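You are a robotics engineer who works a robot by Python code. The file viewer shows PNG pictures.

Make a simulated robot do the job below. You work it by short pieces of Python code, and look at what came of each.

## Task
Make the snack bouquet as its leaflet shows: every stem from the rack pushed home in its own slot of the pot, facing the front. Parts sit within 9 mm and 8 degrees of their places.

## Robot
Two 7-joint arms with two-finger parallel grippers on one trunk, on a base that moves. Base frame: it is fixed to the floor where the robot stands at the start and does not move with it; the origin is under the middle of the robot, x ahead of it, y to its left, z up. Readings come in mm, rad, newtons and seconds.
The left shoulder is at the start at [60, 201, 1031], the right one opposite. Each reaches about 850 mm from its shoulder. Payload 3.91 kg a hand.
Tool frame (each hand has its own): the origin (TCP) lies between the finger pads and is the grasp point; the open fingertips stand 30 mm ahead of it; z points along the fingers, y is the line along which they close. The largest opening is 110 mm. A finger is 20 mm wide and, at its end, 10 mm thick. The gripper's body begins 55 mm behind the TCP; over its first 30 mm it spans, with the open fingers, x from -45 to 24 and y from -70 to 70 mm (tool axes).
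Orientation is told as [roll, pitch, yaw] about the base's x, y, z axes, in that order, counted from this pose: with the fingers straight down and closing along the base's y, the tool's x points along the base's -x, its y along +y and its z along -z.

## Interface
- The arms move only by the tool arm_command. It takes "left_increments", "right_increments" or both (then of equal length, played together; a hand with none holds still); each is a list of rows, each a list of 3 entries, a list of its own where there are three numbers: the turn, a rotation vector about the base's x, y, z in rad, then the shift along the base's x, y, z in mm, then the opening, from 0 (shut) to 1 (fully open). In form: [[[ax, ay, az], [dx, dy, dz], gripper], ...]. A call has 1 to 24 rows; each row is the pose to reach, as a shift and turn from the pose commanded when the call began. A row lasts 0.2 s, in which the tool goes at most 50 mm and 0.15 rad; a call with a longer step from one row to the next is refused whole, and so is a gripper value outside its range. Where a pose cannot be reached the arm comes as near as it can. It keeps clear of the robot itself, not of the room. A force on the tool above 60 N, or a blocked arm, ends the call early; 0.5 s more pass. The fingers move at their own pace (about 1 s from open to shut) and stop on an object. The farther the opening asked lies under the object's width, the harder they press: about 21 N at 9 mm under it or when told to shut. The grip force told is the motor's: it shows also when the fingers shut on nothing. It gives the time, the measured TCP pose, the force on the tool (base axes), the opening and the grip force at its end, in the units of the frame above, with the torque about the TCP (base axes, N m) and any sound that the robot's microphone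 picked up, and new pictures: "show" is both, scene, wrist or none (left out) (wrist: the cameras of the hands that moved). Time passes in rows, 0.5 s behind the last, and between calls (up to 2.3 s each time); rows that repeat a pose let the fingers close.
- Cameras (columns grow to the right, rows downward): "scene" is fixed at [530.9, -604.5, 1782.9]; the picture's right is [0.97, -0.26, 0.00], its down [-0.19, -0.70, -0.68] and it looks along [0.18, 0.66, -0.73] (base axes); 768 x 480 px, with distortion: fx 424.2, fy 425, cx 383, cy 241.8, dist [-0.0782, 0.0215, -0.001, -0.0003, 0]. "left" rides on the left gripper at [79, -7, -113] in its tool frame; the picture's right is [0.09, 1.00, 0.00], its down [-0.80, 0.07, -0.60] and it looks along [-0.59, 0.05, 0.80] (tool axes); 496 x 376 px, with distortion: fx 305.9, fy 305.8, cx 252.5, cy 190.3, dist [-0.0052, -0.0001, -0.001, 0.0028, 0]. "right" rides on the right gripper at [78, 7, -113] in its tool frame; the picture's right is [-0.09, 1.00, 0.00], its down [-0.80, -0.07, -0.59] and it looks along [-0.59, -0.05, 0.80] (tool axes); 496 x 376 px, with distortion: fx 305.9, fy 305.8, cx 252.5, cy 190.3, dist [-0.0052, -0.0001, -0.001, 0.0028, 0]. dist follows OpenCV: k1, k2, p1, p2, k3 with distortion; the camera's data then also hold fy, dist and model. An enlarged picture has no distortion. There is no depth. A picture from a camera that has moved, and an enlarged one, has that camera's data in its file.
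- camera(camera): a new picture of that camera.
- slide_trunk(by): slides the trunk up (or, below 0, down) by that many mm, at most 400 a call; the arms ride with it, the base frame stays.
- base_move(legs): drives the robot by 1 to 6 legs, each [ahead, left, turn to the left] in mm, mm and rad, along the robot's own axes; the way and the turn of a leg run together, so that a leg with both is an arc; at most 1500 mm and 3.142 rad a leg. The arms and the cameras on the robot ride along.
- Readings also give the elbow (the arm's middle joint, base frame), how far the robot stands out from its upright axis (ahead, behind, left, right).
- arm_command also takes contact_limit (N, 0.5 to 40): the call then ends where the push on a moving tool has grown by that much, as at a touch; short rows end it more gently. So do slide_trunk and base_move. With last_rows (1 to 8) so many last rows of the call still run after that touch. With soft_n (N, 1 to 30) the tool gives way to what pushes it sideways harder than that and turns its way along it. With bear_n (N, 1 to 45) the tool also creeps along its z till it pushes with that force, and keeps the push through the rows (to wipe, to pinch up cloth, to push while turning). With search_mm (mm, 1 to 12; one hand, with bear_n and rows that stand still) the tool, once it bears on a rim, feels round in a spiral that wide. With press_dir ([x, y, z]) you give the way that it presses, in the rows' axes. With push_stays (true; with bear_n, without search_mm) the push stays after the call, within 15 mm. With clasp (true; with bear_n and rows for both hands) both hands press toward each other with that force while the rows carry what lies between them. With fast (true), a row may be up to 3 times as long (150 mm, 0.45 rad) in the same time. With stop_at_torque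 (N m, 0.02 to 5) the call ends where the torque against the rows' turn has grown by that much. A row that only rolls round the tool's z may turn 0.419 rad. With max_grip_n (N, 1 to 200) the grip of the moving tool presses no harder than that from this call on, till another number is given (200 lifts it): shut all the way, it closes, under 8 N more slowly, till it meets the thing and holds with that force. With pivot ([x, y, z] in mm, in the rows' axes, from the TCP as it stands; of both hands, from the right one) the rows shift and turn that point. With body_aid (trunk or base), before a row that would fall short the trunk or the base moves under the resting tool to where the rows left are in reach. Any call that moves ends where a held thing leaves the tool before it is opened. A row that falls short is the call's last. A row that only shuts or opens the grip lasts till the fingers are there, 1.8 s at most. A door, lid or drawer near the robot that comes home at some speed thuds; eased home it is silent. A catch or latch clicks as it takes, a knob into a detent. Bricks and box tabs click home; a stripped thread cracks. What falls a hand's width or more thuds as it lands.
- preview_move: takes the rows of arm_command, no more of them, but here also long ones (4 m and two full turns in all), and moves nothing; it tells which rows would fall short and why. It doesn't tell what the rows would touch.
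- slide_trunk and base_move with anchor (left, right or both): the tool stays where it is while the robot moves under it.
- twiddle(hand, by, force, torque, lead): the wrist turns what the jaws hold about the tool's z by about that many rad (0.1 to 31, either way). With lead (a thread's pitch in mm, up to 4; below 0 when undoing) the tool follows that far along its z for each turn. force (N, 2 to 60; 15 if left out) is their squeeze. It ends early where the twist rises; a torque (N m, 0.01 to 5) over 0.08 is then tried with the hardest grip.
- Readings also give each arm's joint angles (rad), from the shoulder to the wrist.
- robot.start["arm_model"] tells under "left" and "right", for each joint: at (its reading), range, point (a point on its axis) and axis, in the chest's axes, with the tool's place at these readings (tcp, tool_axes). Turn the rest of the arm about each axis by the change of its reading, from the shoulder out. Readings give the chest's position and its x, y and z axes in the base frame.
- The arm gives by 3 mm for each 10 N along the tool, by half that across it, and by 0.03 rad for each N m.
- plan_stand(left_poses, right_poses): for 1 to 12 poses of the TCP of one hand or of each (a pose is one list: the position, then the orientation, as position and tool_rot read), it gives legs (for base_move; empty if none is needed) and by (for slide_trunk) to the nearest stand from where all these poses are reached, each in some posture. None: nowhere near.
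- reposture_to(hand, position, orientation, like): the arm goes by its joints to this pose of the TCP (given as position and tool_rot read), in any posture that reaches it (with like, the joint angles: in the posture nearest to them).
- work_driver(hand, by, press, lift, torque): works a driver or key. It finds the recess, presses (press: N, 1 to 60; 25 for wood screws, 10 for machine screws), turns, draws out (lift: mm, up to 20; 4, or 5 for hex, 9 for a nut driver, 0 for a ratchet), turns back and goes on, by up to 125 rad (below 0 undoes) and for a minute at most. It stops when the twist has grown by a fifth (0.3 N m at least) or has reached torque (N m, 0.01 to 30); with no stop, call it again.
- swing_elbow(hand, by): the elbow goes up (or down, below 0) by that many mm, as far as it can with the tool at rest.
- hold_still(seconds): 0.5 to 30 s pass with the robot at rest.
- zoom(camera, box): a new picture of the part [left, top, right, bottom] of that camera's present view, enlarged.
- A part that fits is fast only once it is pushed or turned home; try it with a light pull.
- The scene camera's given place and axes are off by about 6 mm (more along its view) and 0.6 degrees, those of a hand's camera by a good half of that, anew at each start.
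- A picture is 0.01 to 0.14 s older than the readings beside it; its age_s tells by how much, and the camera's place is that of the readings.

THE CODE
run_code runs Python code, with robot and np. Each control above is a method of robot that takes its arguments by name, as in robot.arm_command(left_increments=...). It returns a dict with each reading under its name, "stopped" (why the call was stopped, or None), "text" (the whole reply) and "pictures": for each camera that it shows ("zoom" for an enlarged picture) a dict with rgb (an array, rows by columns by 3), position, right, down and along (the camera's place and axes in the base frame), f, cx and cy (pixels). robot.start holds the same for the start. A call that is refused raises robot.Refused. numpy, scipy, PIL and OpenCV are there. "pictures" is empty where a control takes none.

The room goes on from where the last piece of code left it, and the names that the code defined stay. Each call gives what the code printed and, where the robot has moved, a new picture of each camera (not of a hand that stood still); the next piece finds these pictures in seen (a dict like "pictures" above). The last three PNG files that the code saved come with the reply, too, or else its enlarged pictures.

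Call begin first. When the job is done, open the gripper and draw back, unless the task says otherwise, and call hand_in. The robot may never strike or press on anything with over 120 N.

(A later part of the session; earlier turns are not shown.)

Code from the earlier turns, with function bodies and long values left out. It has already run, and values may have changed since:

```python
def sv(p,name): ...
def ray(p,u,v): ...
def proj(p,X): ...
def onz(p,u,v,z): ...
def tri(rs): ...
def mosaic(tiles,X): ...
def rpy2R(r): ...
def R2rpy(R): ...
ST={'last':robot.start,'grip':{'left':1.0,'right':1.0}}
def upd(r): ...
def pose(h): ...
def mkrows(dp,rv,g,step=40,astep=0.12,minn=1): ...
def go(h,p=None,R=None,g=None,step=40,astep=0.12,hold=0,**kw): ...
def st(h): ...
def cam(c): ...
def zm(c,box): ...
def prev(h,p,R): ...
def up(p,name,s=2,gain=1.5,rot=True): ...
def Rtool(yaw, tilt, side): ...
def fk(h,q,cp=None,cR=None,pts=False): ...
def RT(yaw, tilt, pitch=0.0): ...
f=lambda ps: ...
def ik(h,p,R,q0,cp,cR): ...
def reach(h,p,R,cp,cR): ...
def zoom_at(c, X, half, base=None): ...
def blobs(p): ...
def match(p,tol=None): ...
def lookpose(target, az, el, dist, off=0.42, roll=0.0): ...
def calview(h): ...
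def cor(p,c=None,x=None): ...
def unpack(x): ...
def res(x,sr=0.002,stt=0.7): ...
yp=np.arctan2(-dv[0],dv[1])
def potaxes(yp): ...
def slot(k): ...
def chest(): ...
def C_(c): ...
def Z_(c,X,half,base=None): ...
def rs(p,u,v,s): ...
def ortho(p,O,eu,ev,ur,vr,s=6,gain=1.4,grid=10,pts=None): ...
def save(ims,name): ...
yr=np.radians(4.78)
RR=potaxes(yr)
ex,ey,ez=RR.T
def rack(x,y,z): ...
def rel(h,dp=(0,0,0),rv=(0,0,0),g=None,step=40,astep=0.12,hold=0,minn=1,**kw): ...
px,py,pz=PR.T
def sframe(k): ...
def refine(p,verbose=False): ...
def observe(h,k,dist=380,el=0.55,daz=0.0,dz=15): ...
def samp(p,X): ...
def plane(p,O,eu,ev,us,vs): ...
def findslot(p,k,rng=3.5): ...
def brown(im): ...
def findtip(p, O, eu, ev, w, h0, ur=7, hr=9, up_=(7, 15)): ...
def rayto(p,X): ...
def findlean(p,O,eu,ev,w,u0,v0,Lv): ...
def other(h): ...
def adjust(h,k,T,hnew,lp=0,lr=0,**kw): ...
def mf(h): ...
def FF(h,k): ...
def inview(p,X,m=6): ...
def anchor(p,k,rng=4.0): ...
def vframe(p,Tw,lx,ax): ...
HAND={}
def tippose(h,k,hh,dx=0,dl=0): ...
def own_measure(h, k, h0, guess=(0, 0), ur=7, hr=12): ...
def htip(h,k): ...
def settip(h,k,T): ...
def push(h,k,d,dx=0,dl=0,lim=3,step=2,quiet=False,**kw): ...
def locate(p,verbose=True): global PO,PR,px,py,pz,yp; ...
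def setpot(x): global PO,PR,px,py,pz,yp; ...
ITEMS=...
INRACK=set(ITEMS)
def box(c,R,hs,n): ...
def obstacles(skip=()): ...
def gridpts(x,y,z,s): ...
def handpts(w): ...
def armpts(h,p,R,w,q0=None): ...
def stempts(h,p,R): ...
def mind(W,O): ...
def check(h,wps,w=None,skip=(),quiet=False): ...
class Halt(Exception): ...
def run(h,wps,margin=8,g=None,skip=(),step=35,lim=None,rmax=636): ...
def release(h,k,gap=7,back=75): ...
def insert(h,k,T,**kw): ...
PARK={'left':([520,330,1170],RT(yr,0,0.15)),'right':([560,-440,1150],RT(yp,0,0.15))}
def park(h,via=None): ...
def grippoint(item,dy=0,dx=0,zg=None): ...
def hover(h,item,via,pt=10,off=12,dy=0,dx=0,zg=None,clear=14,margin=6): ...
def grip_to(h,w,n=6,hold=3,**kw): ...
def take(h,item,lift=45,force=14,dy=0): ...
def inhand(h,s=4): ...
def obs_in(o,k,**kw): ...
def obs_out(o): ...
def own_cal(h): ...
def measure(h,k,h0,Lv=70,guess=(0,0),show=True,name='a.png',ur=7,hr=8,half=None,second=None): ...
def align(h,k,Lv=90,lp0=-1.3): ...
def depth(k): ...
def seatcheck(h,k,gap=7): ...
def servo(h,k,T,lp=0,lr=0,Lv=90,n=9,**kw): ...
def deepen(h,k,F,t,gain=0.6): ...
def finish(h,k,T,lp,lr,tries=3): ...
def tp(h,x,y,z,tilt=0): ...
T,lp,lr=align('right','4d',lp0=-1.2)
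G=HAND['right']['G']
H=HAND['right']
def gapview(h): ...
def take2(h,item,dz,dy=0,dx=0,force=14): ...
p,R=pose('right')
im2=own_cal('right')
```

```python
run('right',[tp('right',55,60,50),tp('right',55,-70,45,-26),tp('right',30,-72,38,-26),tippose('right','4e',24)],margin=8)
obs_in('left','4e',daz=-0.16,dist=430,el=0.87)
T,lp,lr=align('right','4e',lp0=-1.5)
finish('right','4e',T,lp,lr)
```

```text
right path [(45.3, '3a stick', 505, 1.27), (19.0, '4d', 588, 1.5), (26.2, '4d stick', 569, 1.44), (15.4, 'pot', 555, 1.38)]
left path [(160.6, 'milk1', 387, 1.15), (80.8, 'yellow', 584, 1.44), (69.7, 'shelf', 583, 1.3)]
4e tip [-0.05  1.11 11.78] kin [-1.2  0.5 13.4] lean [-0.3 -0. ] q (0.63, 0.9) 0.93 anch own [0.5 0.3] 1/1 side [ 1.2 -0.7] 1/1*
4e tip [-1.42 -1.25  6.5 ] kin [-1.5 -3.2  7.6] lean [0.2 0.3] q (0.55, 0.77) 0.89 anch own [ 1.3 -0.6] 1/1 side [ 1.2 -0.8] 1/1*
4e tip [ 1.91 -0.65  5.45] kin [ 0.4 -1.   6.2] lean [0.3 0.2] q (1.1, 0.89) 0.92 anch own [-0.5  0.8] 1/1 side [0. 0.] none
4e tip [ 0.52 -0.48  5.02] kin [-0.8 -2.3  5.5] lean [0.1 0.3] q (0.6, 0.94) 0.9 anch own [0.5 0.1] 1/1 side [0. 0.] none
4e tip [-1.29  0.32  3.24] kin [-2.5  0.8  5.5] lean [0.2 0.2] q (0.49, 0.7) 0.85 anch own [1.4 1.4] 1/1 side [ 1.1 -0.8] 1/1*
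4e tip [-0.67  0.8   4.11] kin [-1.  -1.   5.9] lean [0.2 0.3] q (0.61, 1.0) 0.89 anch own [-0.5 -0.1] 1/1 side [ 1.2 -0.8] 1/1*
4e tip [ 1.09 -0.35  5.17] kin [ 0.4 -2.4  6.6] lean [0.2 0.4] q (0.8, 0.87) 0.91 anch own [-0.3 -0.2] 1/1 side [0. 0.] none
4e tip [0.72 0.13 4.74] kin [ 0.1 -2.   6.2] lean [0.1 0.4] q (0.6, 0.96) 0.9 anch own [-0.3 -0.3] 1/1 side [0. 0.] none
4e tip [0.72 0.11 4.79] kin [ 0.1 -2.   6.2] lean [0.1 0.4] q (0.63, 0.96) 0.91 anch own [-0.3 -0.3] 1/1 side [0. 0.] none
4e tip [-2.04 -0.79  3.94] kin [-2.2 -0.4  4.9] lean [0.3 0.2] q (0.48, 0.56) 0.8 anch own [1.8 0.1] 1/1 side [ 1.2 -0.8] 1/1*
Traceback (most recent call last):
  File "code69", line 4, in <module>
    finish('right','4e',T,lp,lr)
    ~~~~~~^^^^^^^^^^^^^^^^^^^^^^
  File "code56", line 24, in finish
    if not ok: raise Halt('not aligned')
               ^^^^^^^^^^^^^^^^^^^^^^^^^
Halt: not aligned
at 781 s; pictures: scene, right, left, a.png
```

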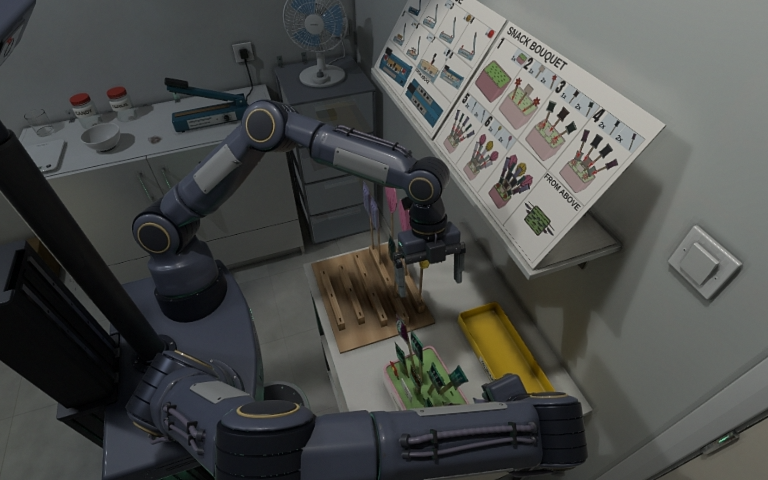

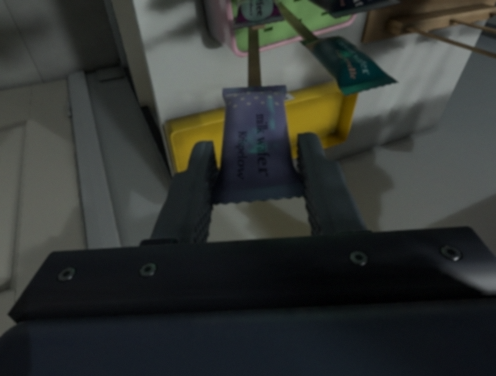

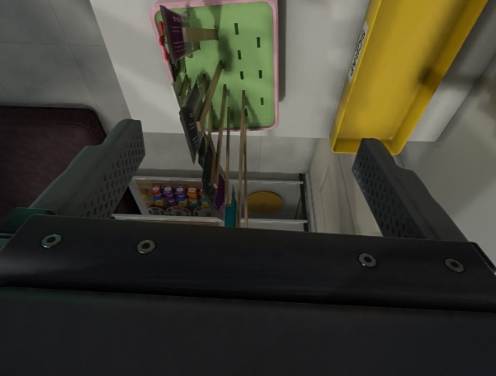

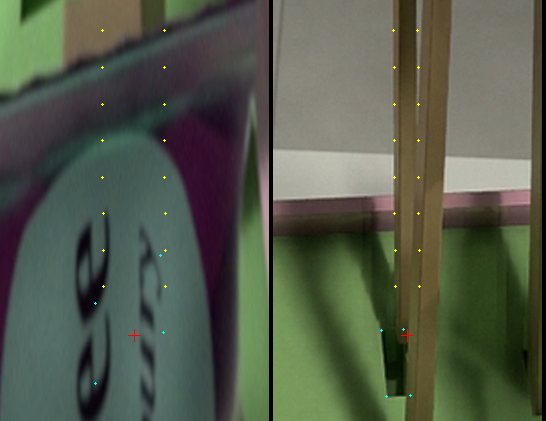

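```python
_anchor=anchor
LASTA={}
def anchor(p,k,rng=4.0):
    q,d,s_=_anchor(p,k,rng); key=(p['cam'],k)
    if s_=='none':
        if key in LASTA and np.linalg.norm(LASTA[key][0]-p['position'])<0.6:
            d=LASTA[key][1]; q=dict(p); q['position']=p['position']-d[0]*px-d[1]*py; s_='kept'
    else: LASTA[key]=(p['position'].copy(),d)
    return q,d,s_
push('right','4e',-6,lim=10)
obs_in('left','4e',daz=-0.27,dist=420,el=0.85); st('left')
T,lp,lr=measure('right','4e',10,Lv=60,ur=6,hr=7)
```

```text
tip [-3.6 -1.  11.3] F [-0.3  0.1 -0.3] T [-0.01 -0.02 -0.04] w 41.5  
left path [(50.3, 'shelf', 598, 1.35)]
left p [774.5, -115.7, 1102.2] rot [-0.009, -0.308, -1.653] F [-0.2, -0.2, 0.9] T [0.02, 0.0, -0.03] w 109.5 0.0 q [-0.372, 1.107, 0.396, 0.796, -0.368, 1.365, -1.075] elb [525.1, 125.0, 1317.8]
4e tip [-3.41  0.26 11.  ] kin [-3.9 -0.8 11.5] lean [0.3 0.2] q (0.39, 0.98) 0.95 anch own [0.1 0.5] 1/1 side [-0.2  1.8] 1/1*
at 784 s; pictures: scene, right, left, a.png
```

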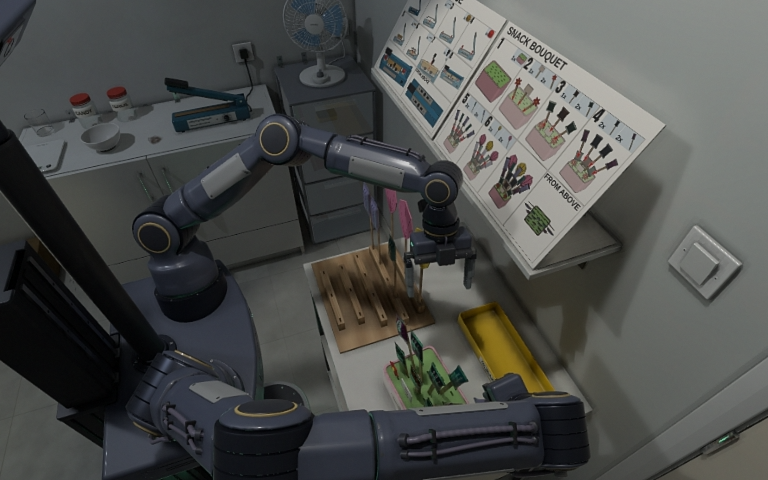

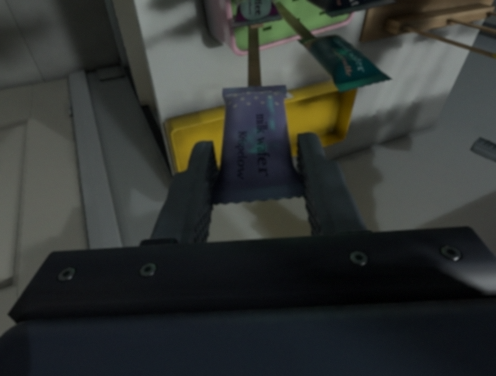

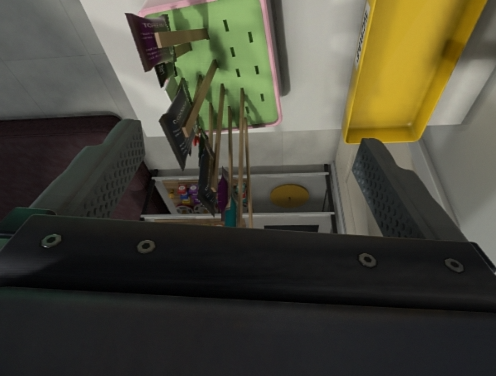

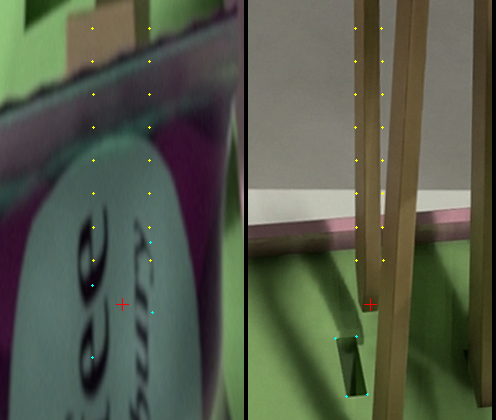

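```python
finish('right','4e',T,0,0)
```

```text
4e tip [ 1.44 -0.38  7.7 ] kin [ 1.6 -1.5  9. ] lean [0.3 0.3] q (1.04, 0.85) 0.91 anch own [0.8 0. ] 1/1 side [-0.8  1. ] 1/1*
4e tip [ 1.05 -0.21  6.24] kin [ 0.4 -1.   6.6] lean [0.3 0.3] q (1.02, 0.84) 0.92 anch own [ 0.1 -1.9] 1/1 side [-0.8  1. ] kept
4e tip [ 0.15 -0.44  4.83] kin [ 1.  -0.7  4.9] lean [0.4 0.3] q (1.04, 0.91) 0.91 anch own [ 1.5 -1. ] 1/1 side [-0.8  1. ] kept
  tip [-1.3 -1.2 -4.9] F [ 0.2 -0.2  0.1] T [-0.   -0.01  0.  ] w 41.5  
-14:(0.0 0.1 -0.1) -22:(0.4 -0.2 0.1) -31:(0.2 -0.3 0.1) -41:(0.1 -0.4 -0.0) -50:(-0.0 0.2 -0.1) -51:(0.0 0.1 0.0) -54:(-0.0 -0.2 -0.5) -55:(-0.1 0.3 5.6)
seated [ -0.   -1.5 -54.7] expected 53.1 [-0.1  0.3  5.6] w 41.5
at 802 s; pictures: scene, right, a.png
```

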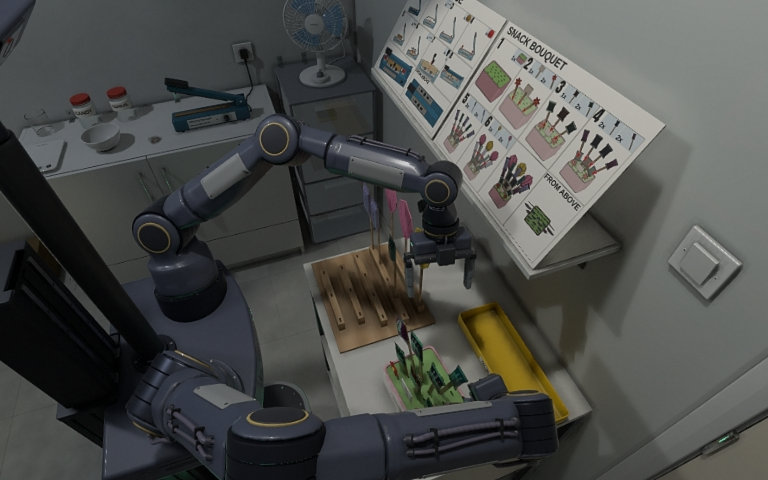

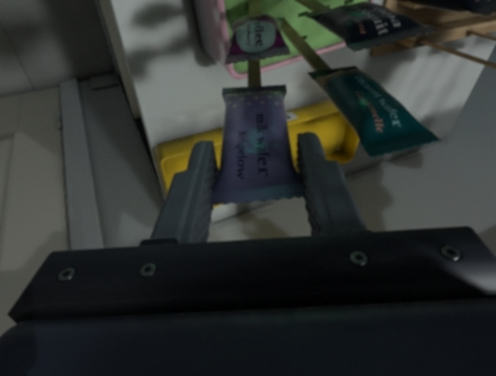

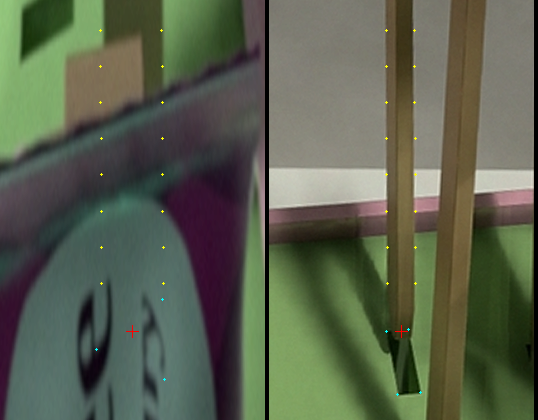

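```python
release('right','4e',gap=7,back=70)
obs_out('left')
p,R=pose('right')
PARK['left']=([500,400,1200],RT(yr,0,0.15)); run('left',[PARK['left']])
im=hover('right','milk2',[(p+[-60,0,40],R),([640,-250,1190],RT(yp,0,0.2)),([650,60,1190],RT(yr,0,0.2))],pt=12,off=12,zg=1048,clear=7,dx=-1.5)
e=RR.T@(HAND['right']['Pg']-pose('right')[0]); print(e)
rel('right',e[1]*ey*0.8+e[0]*ex*0.8+[0,0,-5],hold=2); gapview('right')
```

```text
open 49.9 [ 0.1 -0.3 -0.2]
left path [(51.2, 'shelf', 600, 1.5), (69.1, 'yellow', 587, 1.16), (161.3, 'milk2', 386, 1.16)]
left path [(189.0, 'milk1', 429, 1.26)]
right path [(37.4, '4e', 552, 1.4), (74.4, '4e', 510, 1.19), (119.3, '4d', 519, 1.46), (40.3, 'milk2', 603, 1.51), (11.4, 'milk2', 611, 1.49)]
descent [(2.0, 'milk1', 605, 1.37)]
[ -0.3898  -1.5945 -49.9622]
[ 1.0783 -0.9718 45.3622] 49.9
at 827 s; pictures: scene, right, left, b.png
```

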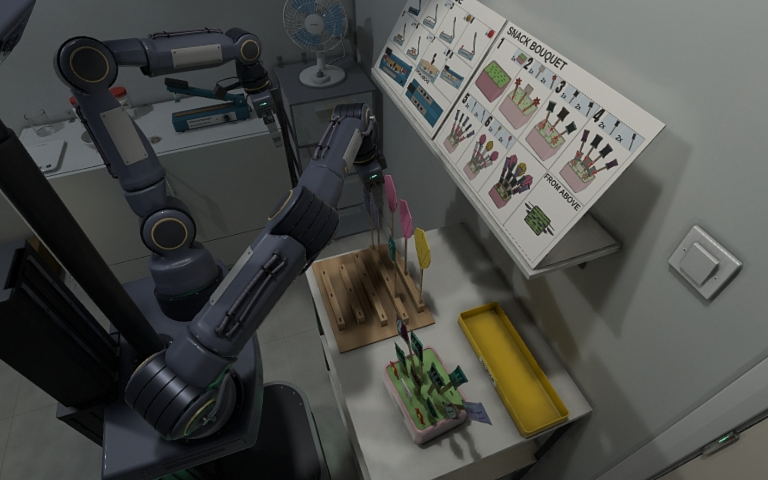

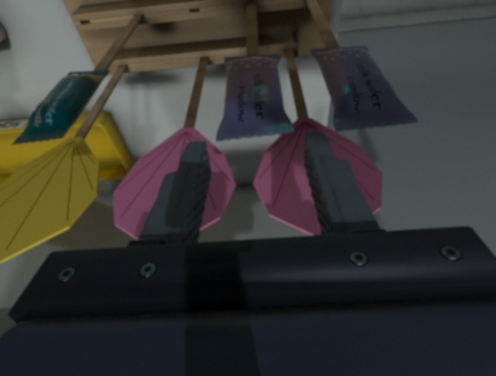

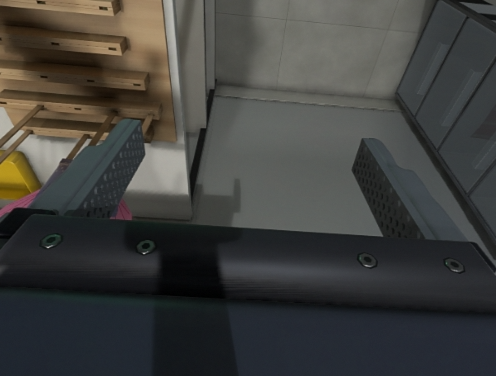

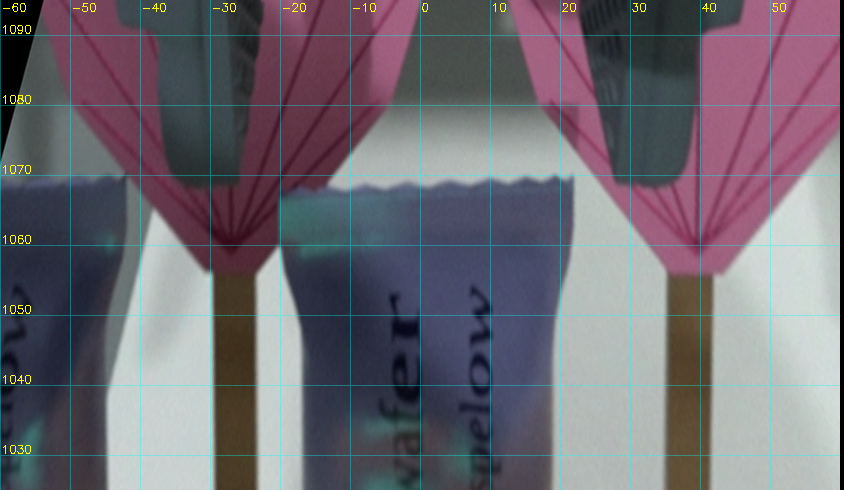

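```python
take2('right','milk2',-44,dy=-1.2)
p,R=pose('right')
run('right',[(p+[-40,-5,5],R),(p+[-30,-190,45],R),tp('right',42,140,55)],margin=4)
im2=own_cal('right'); save([im2],'b.png'); seatcheck('right','4c')
run('right',[tp('right',40,5,45),tippose('right','4c',24)],margin=8)
obs_in('left','4c',daz=-0.02,dist=440,el=0.9)
T,lp,lr=align('right','4c',lp0=-1.5)
finish('right','4c',T,lp,lr)
```

```text
F [-0.16, 0.26, 0.18]
w 41.3 12.5 meanF [-0.02, 0.03, 0.15] err [-0.1 -2.9  1.7]
lifted w 41.3 [-0.4, 0.1, -0.2]
right path [(20.2, 'rack', 594, 1.44), (22.2, 'teal1', 572, 1.33), (42.8, '3a', 499, 1.36)]
own_cal u0 5.03 roll -0.6 q 1.48
clearance when seated and open [(13.9, '4d'), (27.8, '4d stick'), (36.6, '3b')]
right path [(34.0, '4d stick', 500, 1.29), (20.0, 'pot', 467, 1.21)]
left path [(166.0, 'milk1', 422, 1.16), (86.2, 'yellow', 542, 1.38), (17.9, 'yellow', 539, 1.21)]
Traceback (most recent call last):
  File "code73", line 6, in <module>
    obs_in('left','4c',daz=-0.02,dist=440,el=0.9)
    ~~~~~~^^^^^^^^^^^^^^^^^^^^^^^^^^^^^^^^^^^^^^^
  File "code49", line 4, in obs_in
    if o=='left': run(o,[([560,120,1220],rpy2R([0,-0.3,-0.6])),(po+[-30,0,80],Ro),(po,Ro)],g=1.0,margin=20)
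                  ~~~^^^^^^^^^^^^^^^^^^^^^^^^^^^^^^^^^^^^^^^^^^^^^^^^^^^^^^^^^^^^^^^^^^^^^^^^^^^^^^^^^^^^^^
  File "code44", line 64, in run
    if min(r[0] for r in res_)<margin or max(r[2] for r in res_)>rmax: raise Halt('path refused')
                                                                       ^^^^^^^^^^^^^^^^^^^^^^^^^^
Halt: path refused
at 842 s; pictures: scene, right, b.png
```

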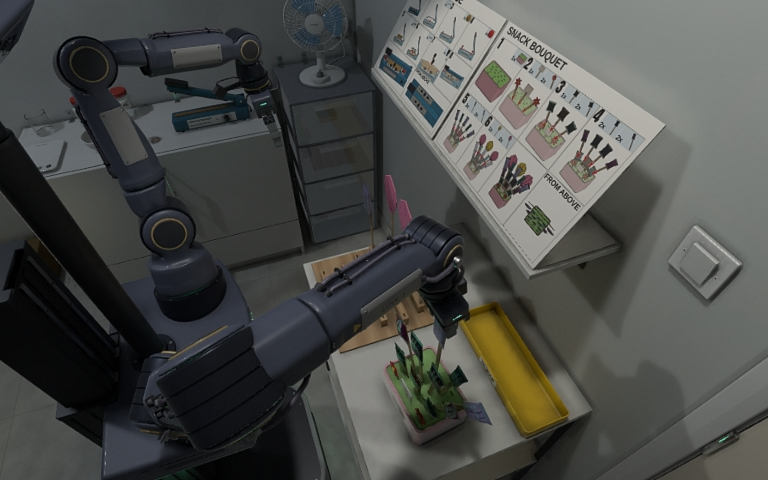

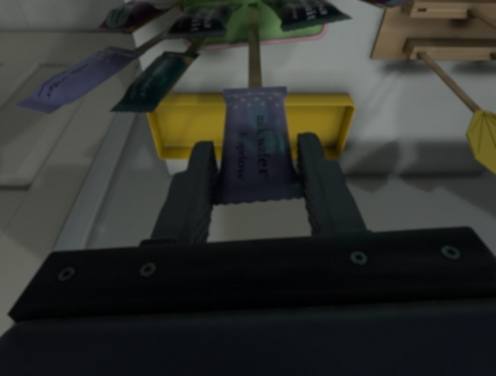

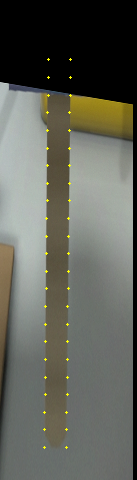

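```python
obs_in('left','4c',daz=0.0,dist=480,el=0.92)
T,lp,lr=align('right','4c',lp0=-1.5)
finish('right','4c',T,lp,lr)
```

```text
left path [(166.0, 'milk1', 422, 1.16), (117.5, 'other arm', 551, 1.48), (34.0, 'yellow', 548, 1.3)]
4c tip [-1.85 -3.27 12.33] kin [-0.2 -1.6 13. ] lean [-0.1 -0. ] q (1.05, 0.55) 0.78 anch own [-0.8  0.8] 1/1* side [-0.5  0.6] 3/3*
4c tip [-0.32  0.05  8.93] kin [-0.2  1.5  8.7] lean [-0.3 -0. ] q (0.93, 0.57) 0.82 anch own [0. 0.] none side [-0.4  0.7] 2/2
4c tip [-0.12 -1.94  4.5 ] kin [0.1 0.9 5.3] lean [-0.3  0.1] q (0.92, 0.51) 0.83 anch own [0. 0.] none side [-0.4  0.7] 2/2
4c tip [-0.34  0.37  6.81] kin [0.1 1.9 6.2] lean [-0.3 -0. ] q (0.89, 0.5) 0.83 anch own [0. 0.] none side [-0.4  0.7] 2/2
4c tip [ 0.47 -0.5   2.61] kin [1.4 1.8 2.8] lean [-0.1  0.1] q (0.87, 0.47) 0.83 anch own [0. 0.] none side [-0.4  0.7] 2/2
4c tip [-0.25 -0.56  3.43] kin [0.4 2.9 3.8] lean [-0.2 -0. ] q (0.88, 0.55) 0.83 anch own [0. 0.] none side [-0.4  0.7] 2/2
  tip [-1.6 -1.  -4.2] F [-0.3  0.   0.1] T [ 0.04 -0.03  0.02] w 41.3  
-13:(0.3 -0.1 0.3) -22:(-0.1 -0.3 -0.4) -30:(-0.0 -0.2 0.1) -40:(0.2 -0.1 0.1) -42:(0.4 -0.6 0.1) -42:(-0.2 -0.4 6.3)
seated [ -0.5   0.5 -41.9] expected 42.5 [-0.2 -0.4  6.3] w 41.3
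at 865 s; pictures: scene, right, left, a.png
```

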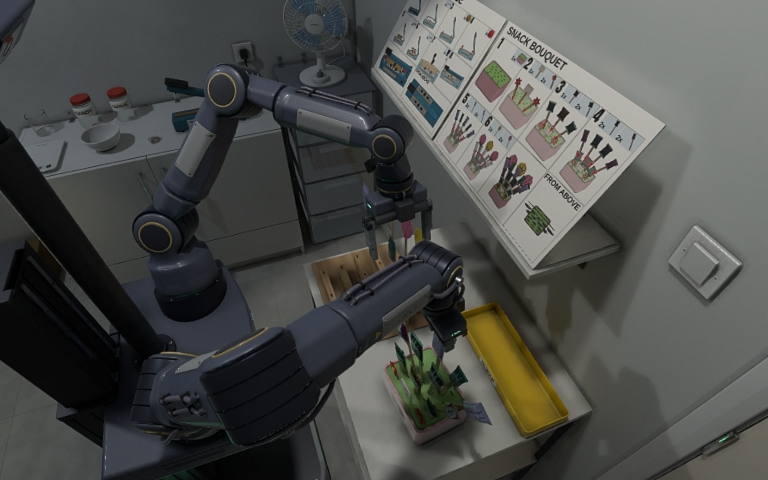

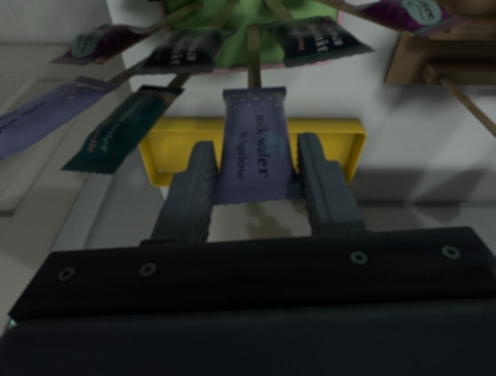

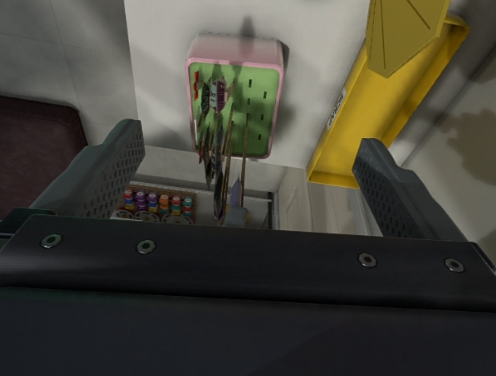

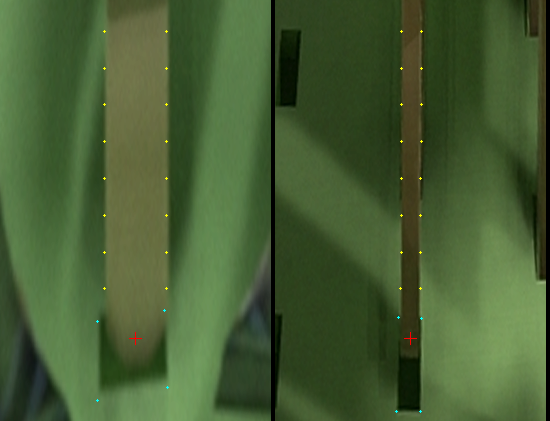

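```python
release('right','4c',gap=7,back=65)
p,R=pose('right'); PARK['right']=([600,-460,1200],RT(yp,0,0.15)); park('right',[(p+[-60,-20,20],R)])
p,R=pose('left')
im=hover('left','teal1',[(p+[-50,20,50],R),([620,60,1200],RT(yr,0,0.2))],pt=10,off=12,zg=1034,clear=14,dx=-1.5); HAND['left']['zt']=789
take('left','teal1')
p,R=pose('left')
run('left',[(p+[-15,-20,50],R),(tp('left',-5,170,50)[0],RT(yp,0,HAND['left']['pt']))],margin=6)
im2=own_cal('left'); save([im,im2],'b.png'); seatcheck('left','4b')
check('left',[tp('left',38,130,50,3),tp('left',38,38,45,13),tippose('left','4b',24)])
for dist,el,daz in ((450,0.85,0.18),(470,0.85,0.18),(450,0.78,0.18)):
    po,Ro=observe('right','4b',daz=daz,dist=dist,el=el); print(po); check('right',[([690,-450,1200],rpy2R([0,-0.35,1.1])),(po,Ro)],w=110)
```

```text
open 49.8 [ 0.1 -0.1  0.1]
right path [(34.4, '4c', 466, 1.22), (72.5, '4c', 449, 1.26)]
left path [(47.8, 'yellow', 532, 1.36), (104.3, 'yellow', 509, 1.23), (53.8, 'teal1', 475, 1.09), (39.8, 'teal1', 489, 1.05)]
descent [(35.4, 'pink2', 485, 0.91)]
w 32.7 11.4 meanF [0.03, -0.07, 0.01] err [-1.5 -0.4  0.2]
lifted w 32.7 [-0.3, 0.5, -0.4]
left path [(31.3, 'rack', 497, 1.16), (38.1, '3a', 510, 1.26)]
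own_cal u0 2.25 roll 0.1 q 1.37
clearance when seated and open [(12.7, '4c'), (21.6, '3b'), (28.0, '3a')]
left path [(27.0, '3a', 551, 1.29), (30.6, '4c stick', 552, 1.13), (18.3, 'pot', 537, 1.06)]
[ 809.6462 -368.4443 1125.5234]
right path [(141.2, '4e', 529, 1.45), (34.9, '4e', 610, 1.73)]
[ 814.3423 -380.7803 1140.549 ]
right path [(141.2, '4e', 529, 1.45), (53.1, '4e', 623, 1.81)]
[ 815.7918 -384.588  1111.749 ]
right path [(141.2, '4e', 529, 1.45), (29.7, '4e', 624, 1.8)]
at 894 s; pictures: scene, right, left, b.png
```

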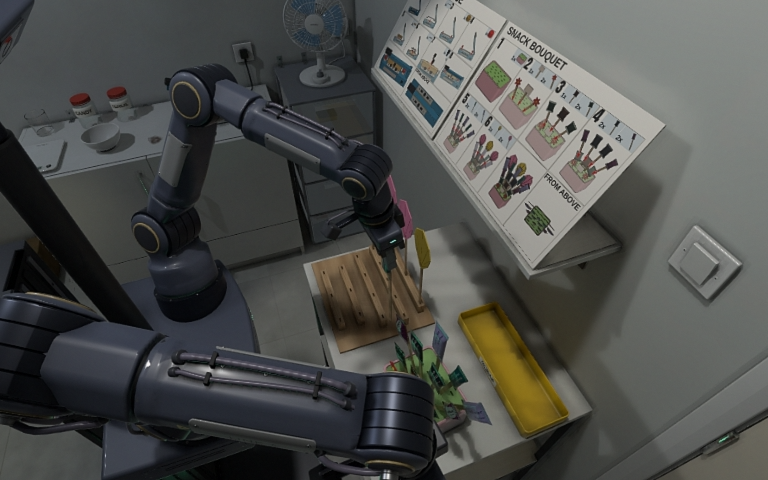

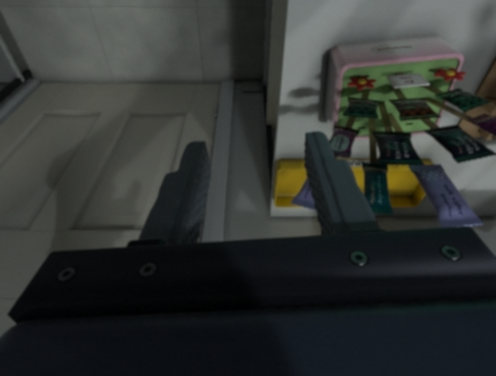

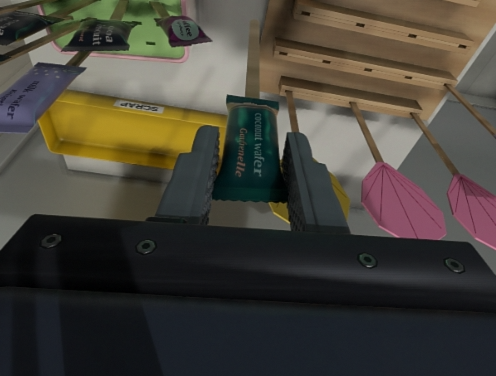

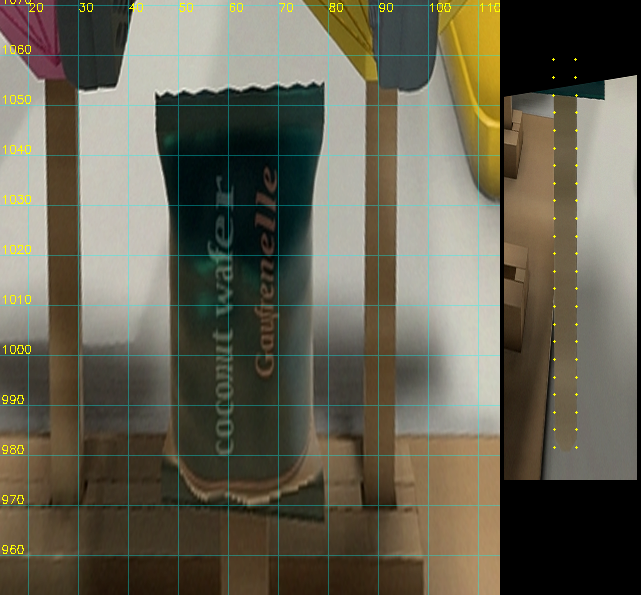

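```python
run('left',[tp('left',38,130,50,3),tp('left',38,38,45,13),tippose('left','4b',24)],margin=8)
po,Ro=observe('right','4b',daz=0.21,dist=455,el=0.86)
run('right',[([690,-450,1200],rpy2R([0,-0.35,1.1])),(po,Ro)],g=1.0,margin=20)
T,lp,lr=align('left','4b',lp0=-1.5)
```

```text
left path [(27.0, '3a', 551, 1.29), (30.6, '4c stick', 552, 1.13), (18.3, 'pot', 537, 1.06)]
right path [(141.2, '4e', 529, 1.45), (39.5, '4e', 617, 1.77)]
4b tip [-0.37 -1.99 10.31] kin [ 0.6 -0.7 11.8] lean [-0.2  0.1] q (0.6, 0.48) 0.75 anch own [0.1 0.5] 1/1 side [-2.1  0.1] 2/2*
at 903 s; pictures: scene, right, left, a.png
```

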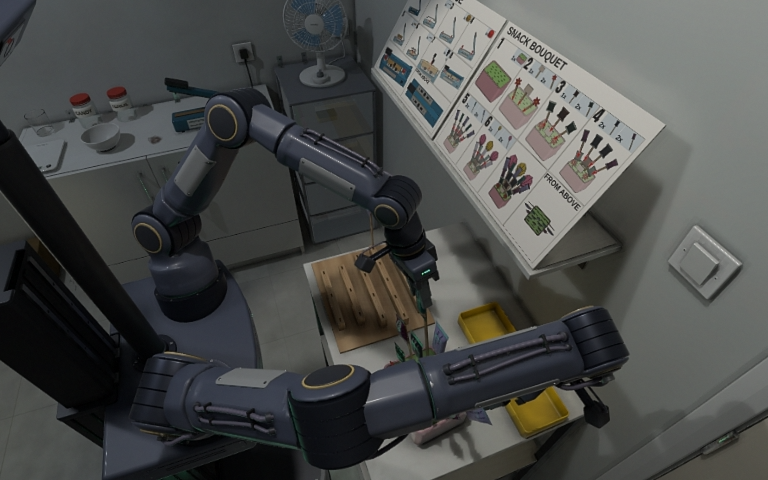

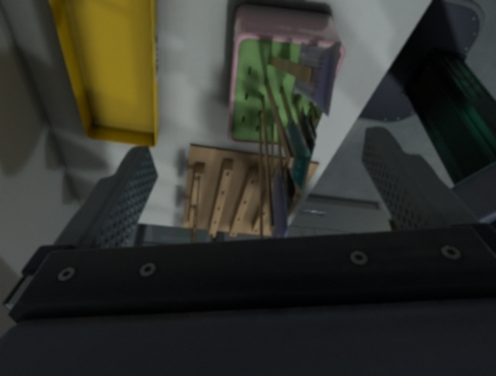

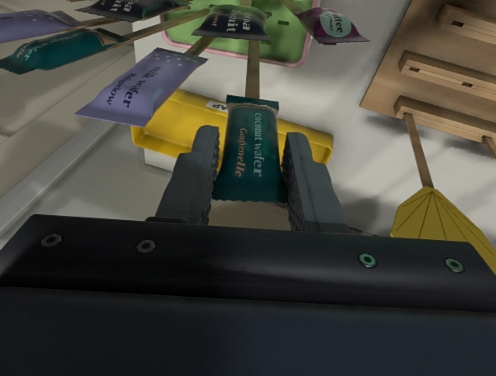

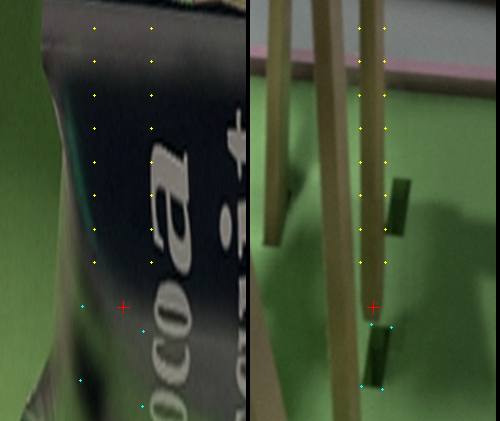

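```python
finish('left','4b',T,lp,lr)
release('left','4b',gap=7,back=65)
p,R=pose('left')
im=hover('left','milk1',[(p+[-50,20,30],R),([640,150,1200],RT(yr,0,0.2))],pt=12,off=12,zg=1046,clear=14,dx=-1.5); HAND['left']['zt']=789
take('left','milk1')
p,R=pose('left')
run('left',[(p+[-40,-10,10],R),([660,20,1140],RT(yp,0.1,0.2)),tp('left',-15,165,45,12)],margin=6)
im2=own_cal('left'); save([im,im2],'b.png'); seatcheck('left','4a')
check('left',[tp('left',32,150,45,14),tp('left',34,80,42,22),tippose('left','4a',24,dx=3),tippose('left','4a',8)])
```

```text
4b tip [-1.    0.97  8.98] kin [-0.6  1.4 11.3] lean [ 0.2 -0. ] q (0.46, 0.5) 0.77 anch own [-0.  -0.4] 1/1 side [-2.2  0.2] 3/3*
4b tip [-0.59 -1.05  6.54] kin [-1.8 -0.8  6.5] lean [ 0.1 -0.2] q (0.35, 0.35) 0.77 anch own [0.6 0.6] 2/2 side [-2.2  0.2] 3/3*
4b tip [-0.24  0.41  3.34] kin [0.2 1.2 5.3] lean [ 0.2 -0.2] q (0.46, 0.42) 0.78 anch own [-0.4 -0.2] 1/1 side [-2.3  0.2] 2/2
  tip [-0.9 -0.2 -5.4] F [-0.2  0.3 -0.1] T [ 0.    0.01 -0.04] w 32.7  
-15:(0.6 -0.3 -0.5) -22:(-0.0 0.2 0.1) -32:(-0.1 0.1 -0.4) -42:(-0.3 -0.0 -0.2) -45:(0.1 0.0 0.3) -45:(-0.1 0.3 0.1) -45:(-0.9 0.2 7.9)
seated [  2.   -0.9 -44.9] expected 46.4 [-0.9  0.2  7.9] w 32.7
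open 40.7 [0.4 0.3 0.2]
left path [(36.1, '4c', 534, 1.08), (73.2, '4b', 501, 1.21), (40.6, 'milk1', 458, 1.02), (12.7, 'milk1', 470, 0.98)]
descent [(46.0, 'pink1', 462, 0.83)]
w 41.8 11.2 meanF [0.03, -0.2, 0.03] err [ 1.7 -1.   1.2]
lifted w 41.8 [0.2, 0.6, -0.8]
left path [(16.8, 'rack', 455, 0.94), (25.3, 'rack', 443, 1.01), (49.0, '3a', 450, 0.99)]
own_cal u0 -0.67 roll 0.5 q 1.94
clearance when seated and open [(19.2, '4b'), (32.9, '4b stick'), (42.7, '3a')]
left path [(43.9, '3a', 483, 1.0), (31.0, '3a stick', 480, 0.85), (15.4, 'pot', 464, 0.7), (1.0, 'pot', 446, 0.66)]
at 948 s; pictures: scene, left, a.png, b.png
```

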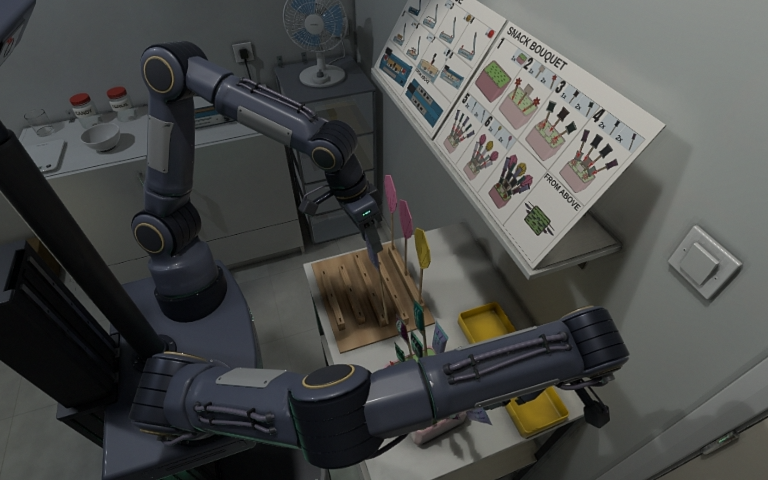

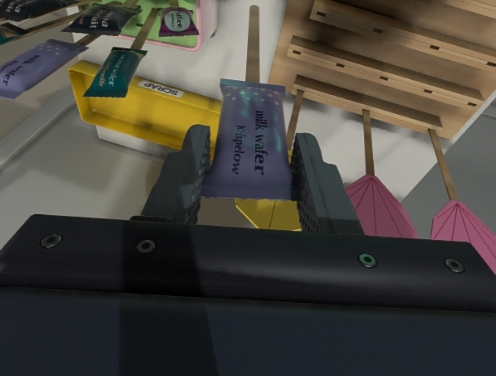

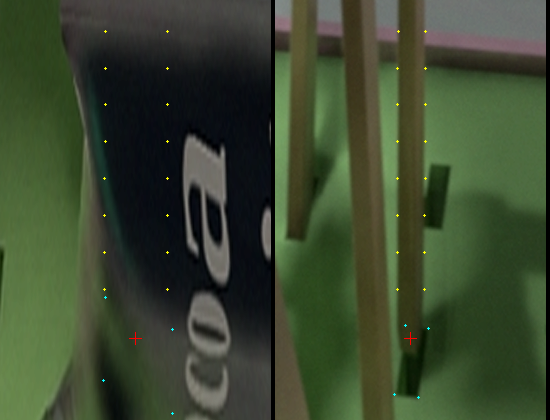

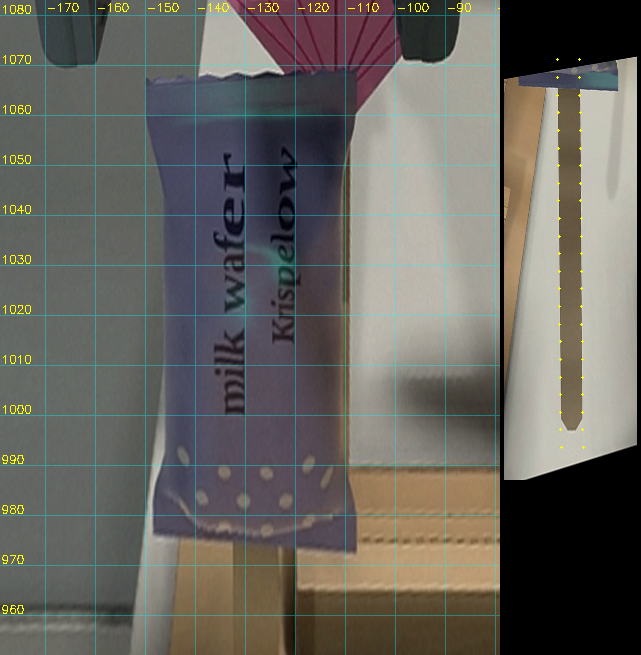

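```python
run('left',[tp('left',32,150,45,14),tp('left',34,80,42,22),tippose('left','4a',24,dx=3)],margin=8)
po,Ro=observe('right','4a',daz=0.24,dist=465,el=0.88)
run('right',[(po,Ro)],g=1.0,margin=20)
T,lp,lr=align('left','4a',lp0=-1.5)
```

```text
left path [(43.9, '3a', 483, 1.0), (31.0, '3a stick', 480, 0.85), (15.4, 'pot', 464, 0.7)]
right path [(39.6, '4e', 610, 1.75)]
4a tip [-0.47 -1.75 13.64] kin [-1.5 -2.5 12.7] lean [-0.1  0.4] q (0.34, 0.53) 0.71 anch own [ 0.7 -1. ] 1/1 side [-1.  -0.3] 1/1*
Traceback (most recent call last):
  File "code78", line 4, in <module>
    T,lp,lr=align('left','4a',lp0=-1.5)
            ~~~~~^^^^^^^^^^^^^^^^^^^^^^
  File "code54", line 58, in align
    if min(MS['q'])<0.35: raise Halt('poor view')
                          ^^^^^^^^^^^^^^^^^^^^^^^
Halt: poor view
at 952 s; pictures: scene, right, left, a.png
```

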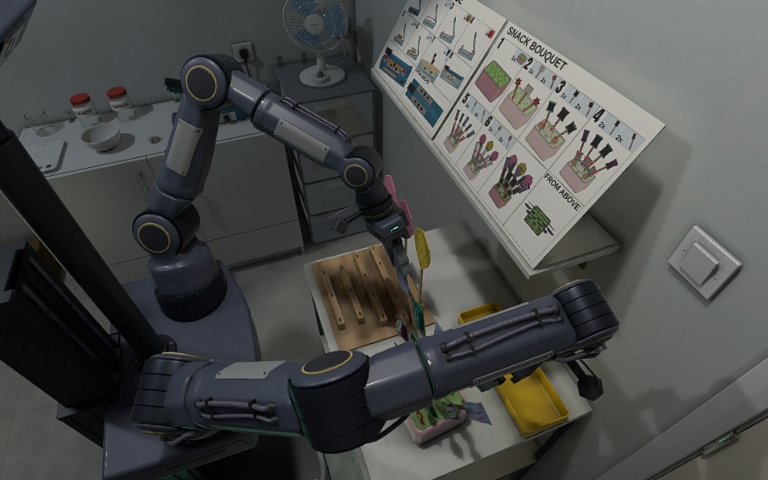

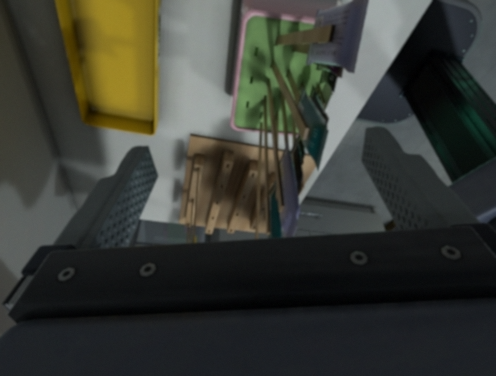

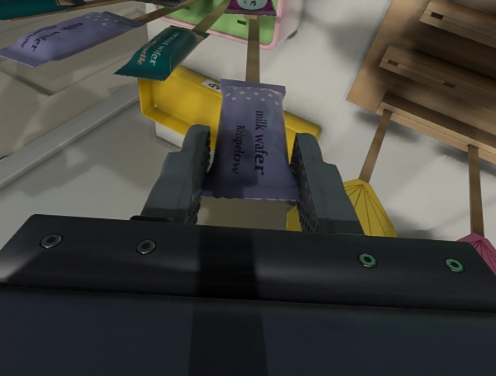

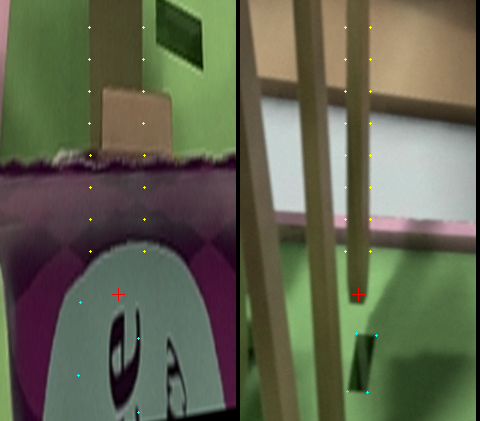

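```python
finish('left','4a',T,lp,0)
release('left','4a',gap=7,back=65)
p,R=pose('left'); run('left',[(p+[-60,10,30],R),([600,120,1220],RT(yr,0,0.25))],margin=10)
p,R=pose('right'); park('right',[(p+[-60,-50,50],R)])
# look at the fans and at the gap between base and table
a=Z_('left',rack(217,0,1040),130)
save([ortho(C_('left'),rack(216,0,0),-ey,ez,(-170,170),(950,1120),s=3.5,gain=1.5)],'b.png')
z=Z_('scene',[520,-100,500],150); up(z,'c.png',1,2)
```

```text
4a tip [ 0.62 -0.28 10.65] kin [-1.5  0.4 10.3] lean [-0.2  0.4] q (0.57, 0.55) 0.75 anch own [ 1.4 -1.8] 1/1 side [-1.  -0.3] 1/1*
4a tip [-1.03  0.99  6.04] kin [-2.3  0.2  5.9] lean [-0.   0.3] q (0.61, 0.52) 0.74 anch own [0.6 0.6] 1/1 side [-1.  -0.3] 1/1*
4a tip [0.2  0.06 4.64] kin [-2.1  0.1  5.7] lean [-0.1  0.3] q (0.56, 0.57) 0.78 anch own [0.2 0.2] 1/1 side [-1.  -0.2] 1/1*
  tip [ 1.1 -0.3 -5.7] F [-0.2  0.4 -0. ] T [ 0.02 -0.01 -0.04] w 41.8  
-15:(0.3 0.4 -0.1) -25:(0.1 -0.1 -0.0) -32:(0.2 -0.1 -0.1) -43:(0.5 0.1 -0.1) -48:(-0.2 0.2 -0.2) -52:(0.0 0.3 -0.1) -54:(0.1 -0.2 -0.3) -56:(-0.0 0.2 2.6) -56:(-0.3 -0.1 10.1)
seated [  0.4  -0.2 -56. ] expected 53.1 [-0.3 -0.1 10.1] w 41.8
open 49.5 [-0.1 -0.  -0.1]
left path [(36.5, '4a', 445, 0.71), (84.3, '4a', 419, 1.23)]
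right path [(52.1, '4e', 606, 1.8), (98.6, '4e', 584, 1.27)]
at 988 s; pictures: scene, right, left, a.png, b.png, c.png
```

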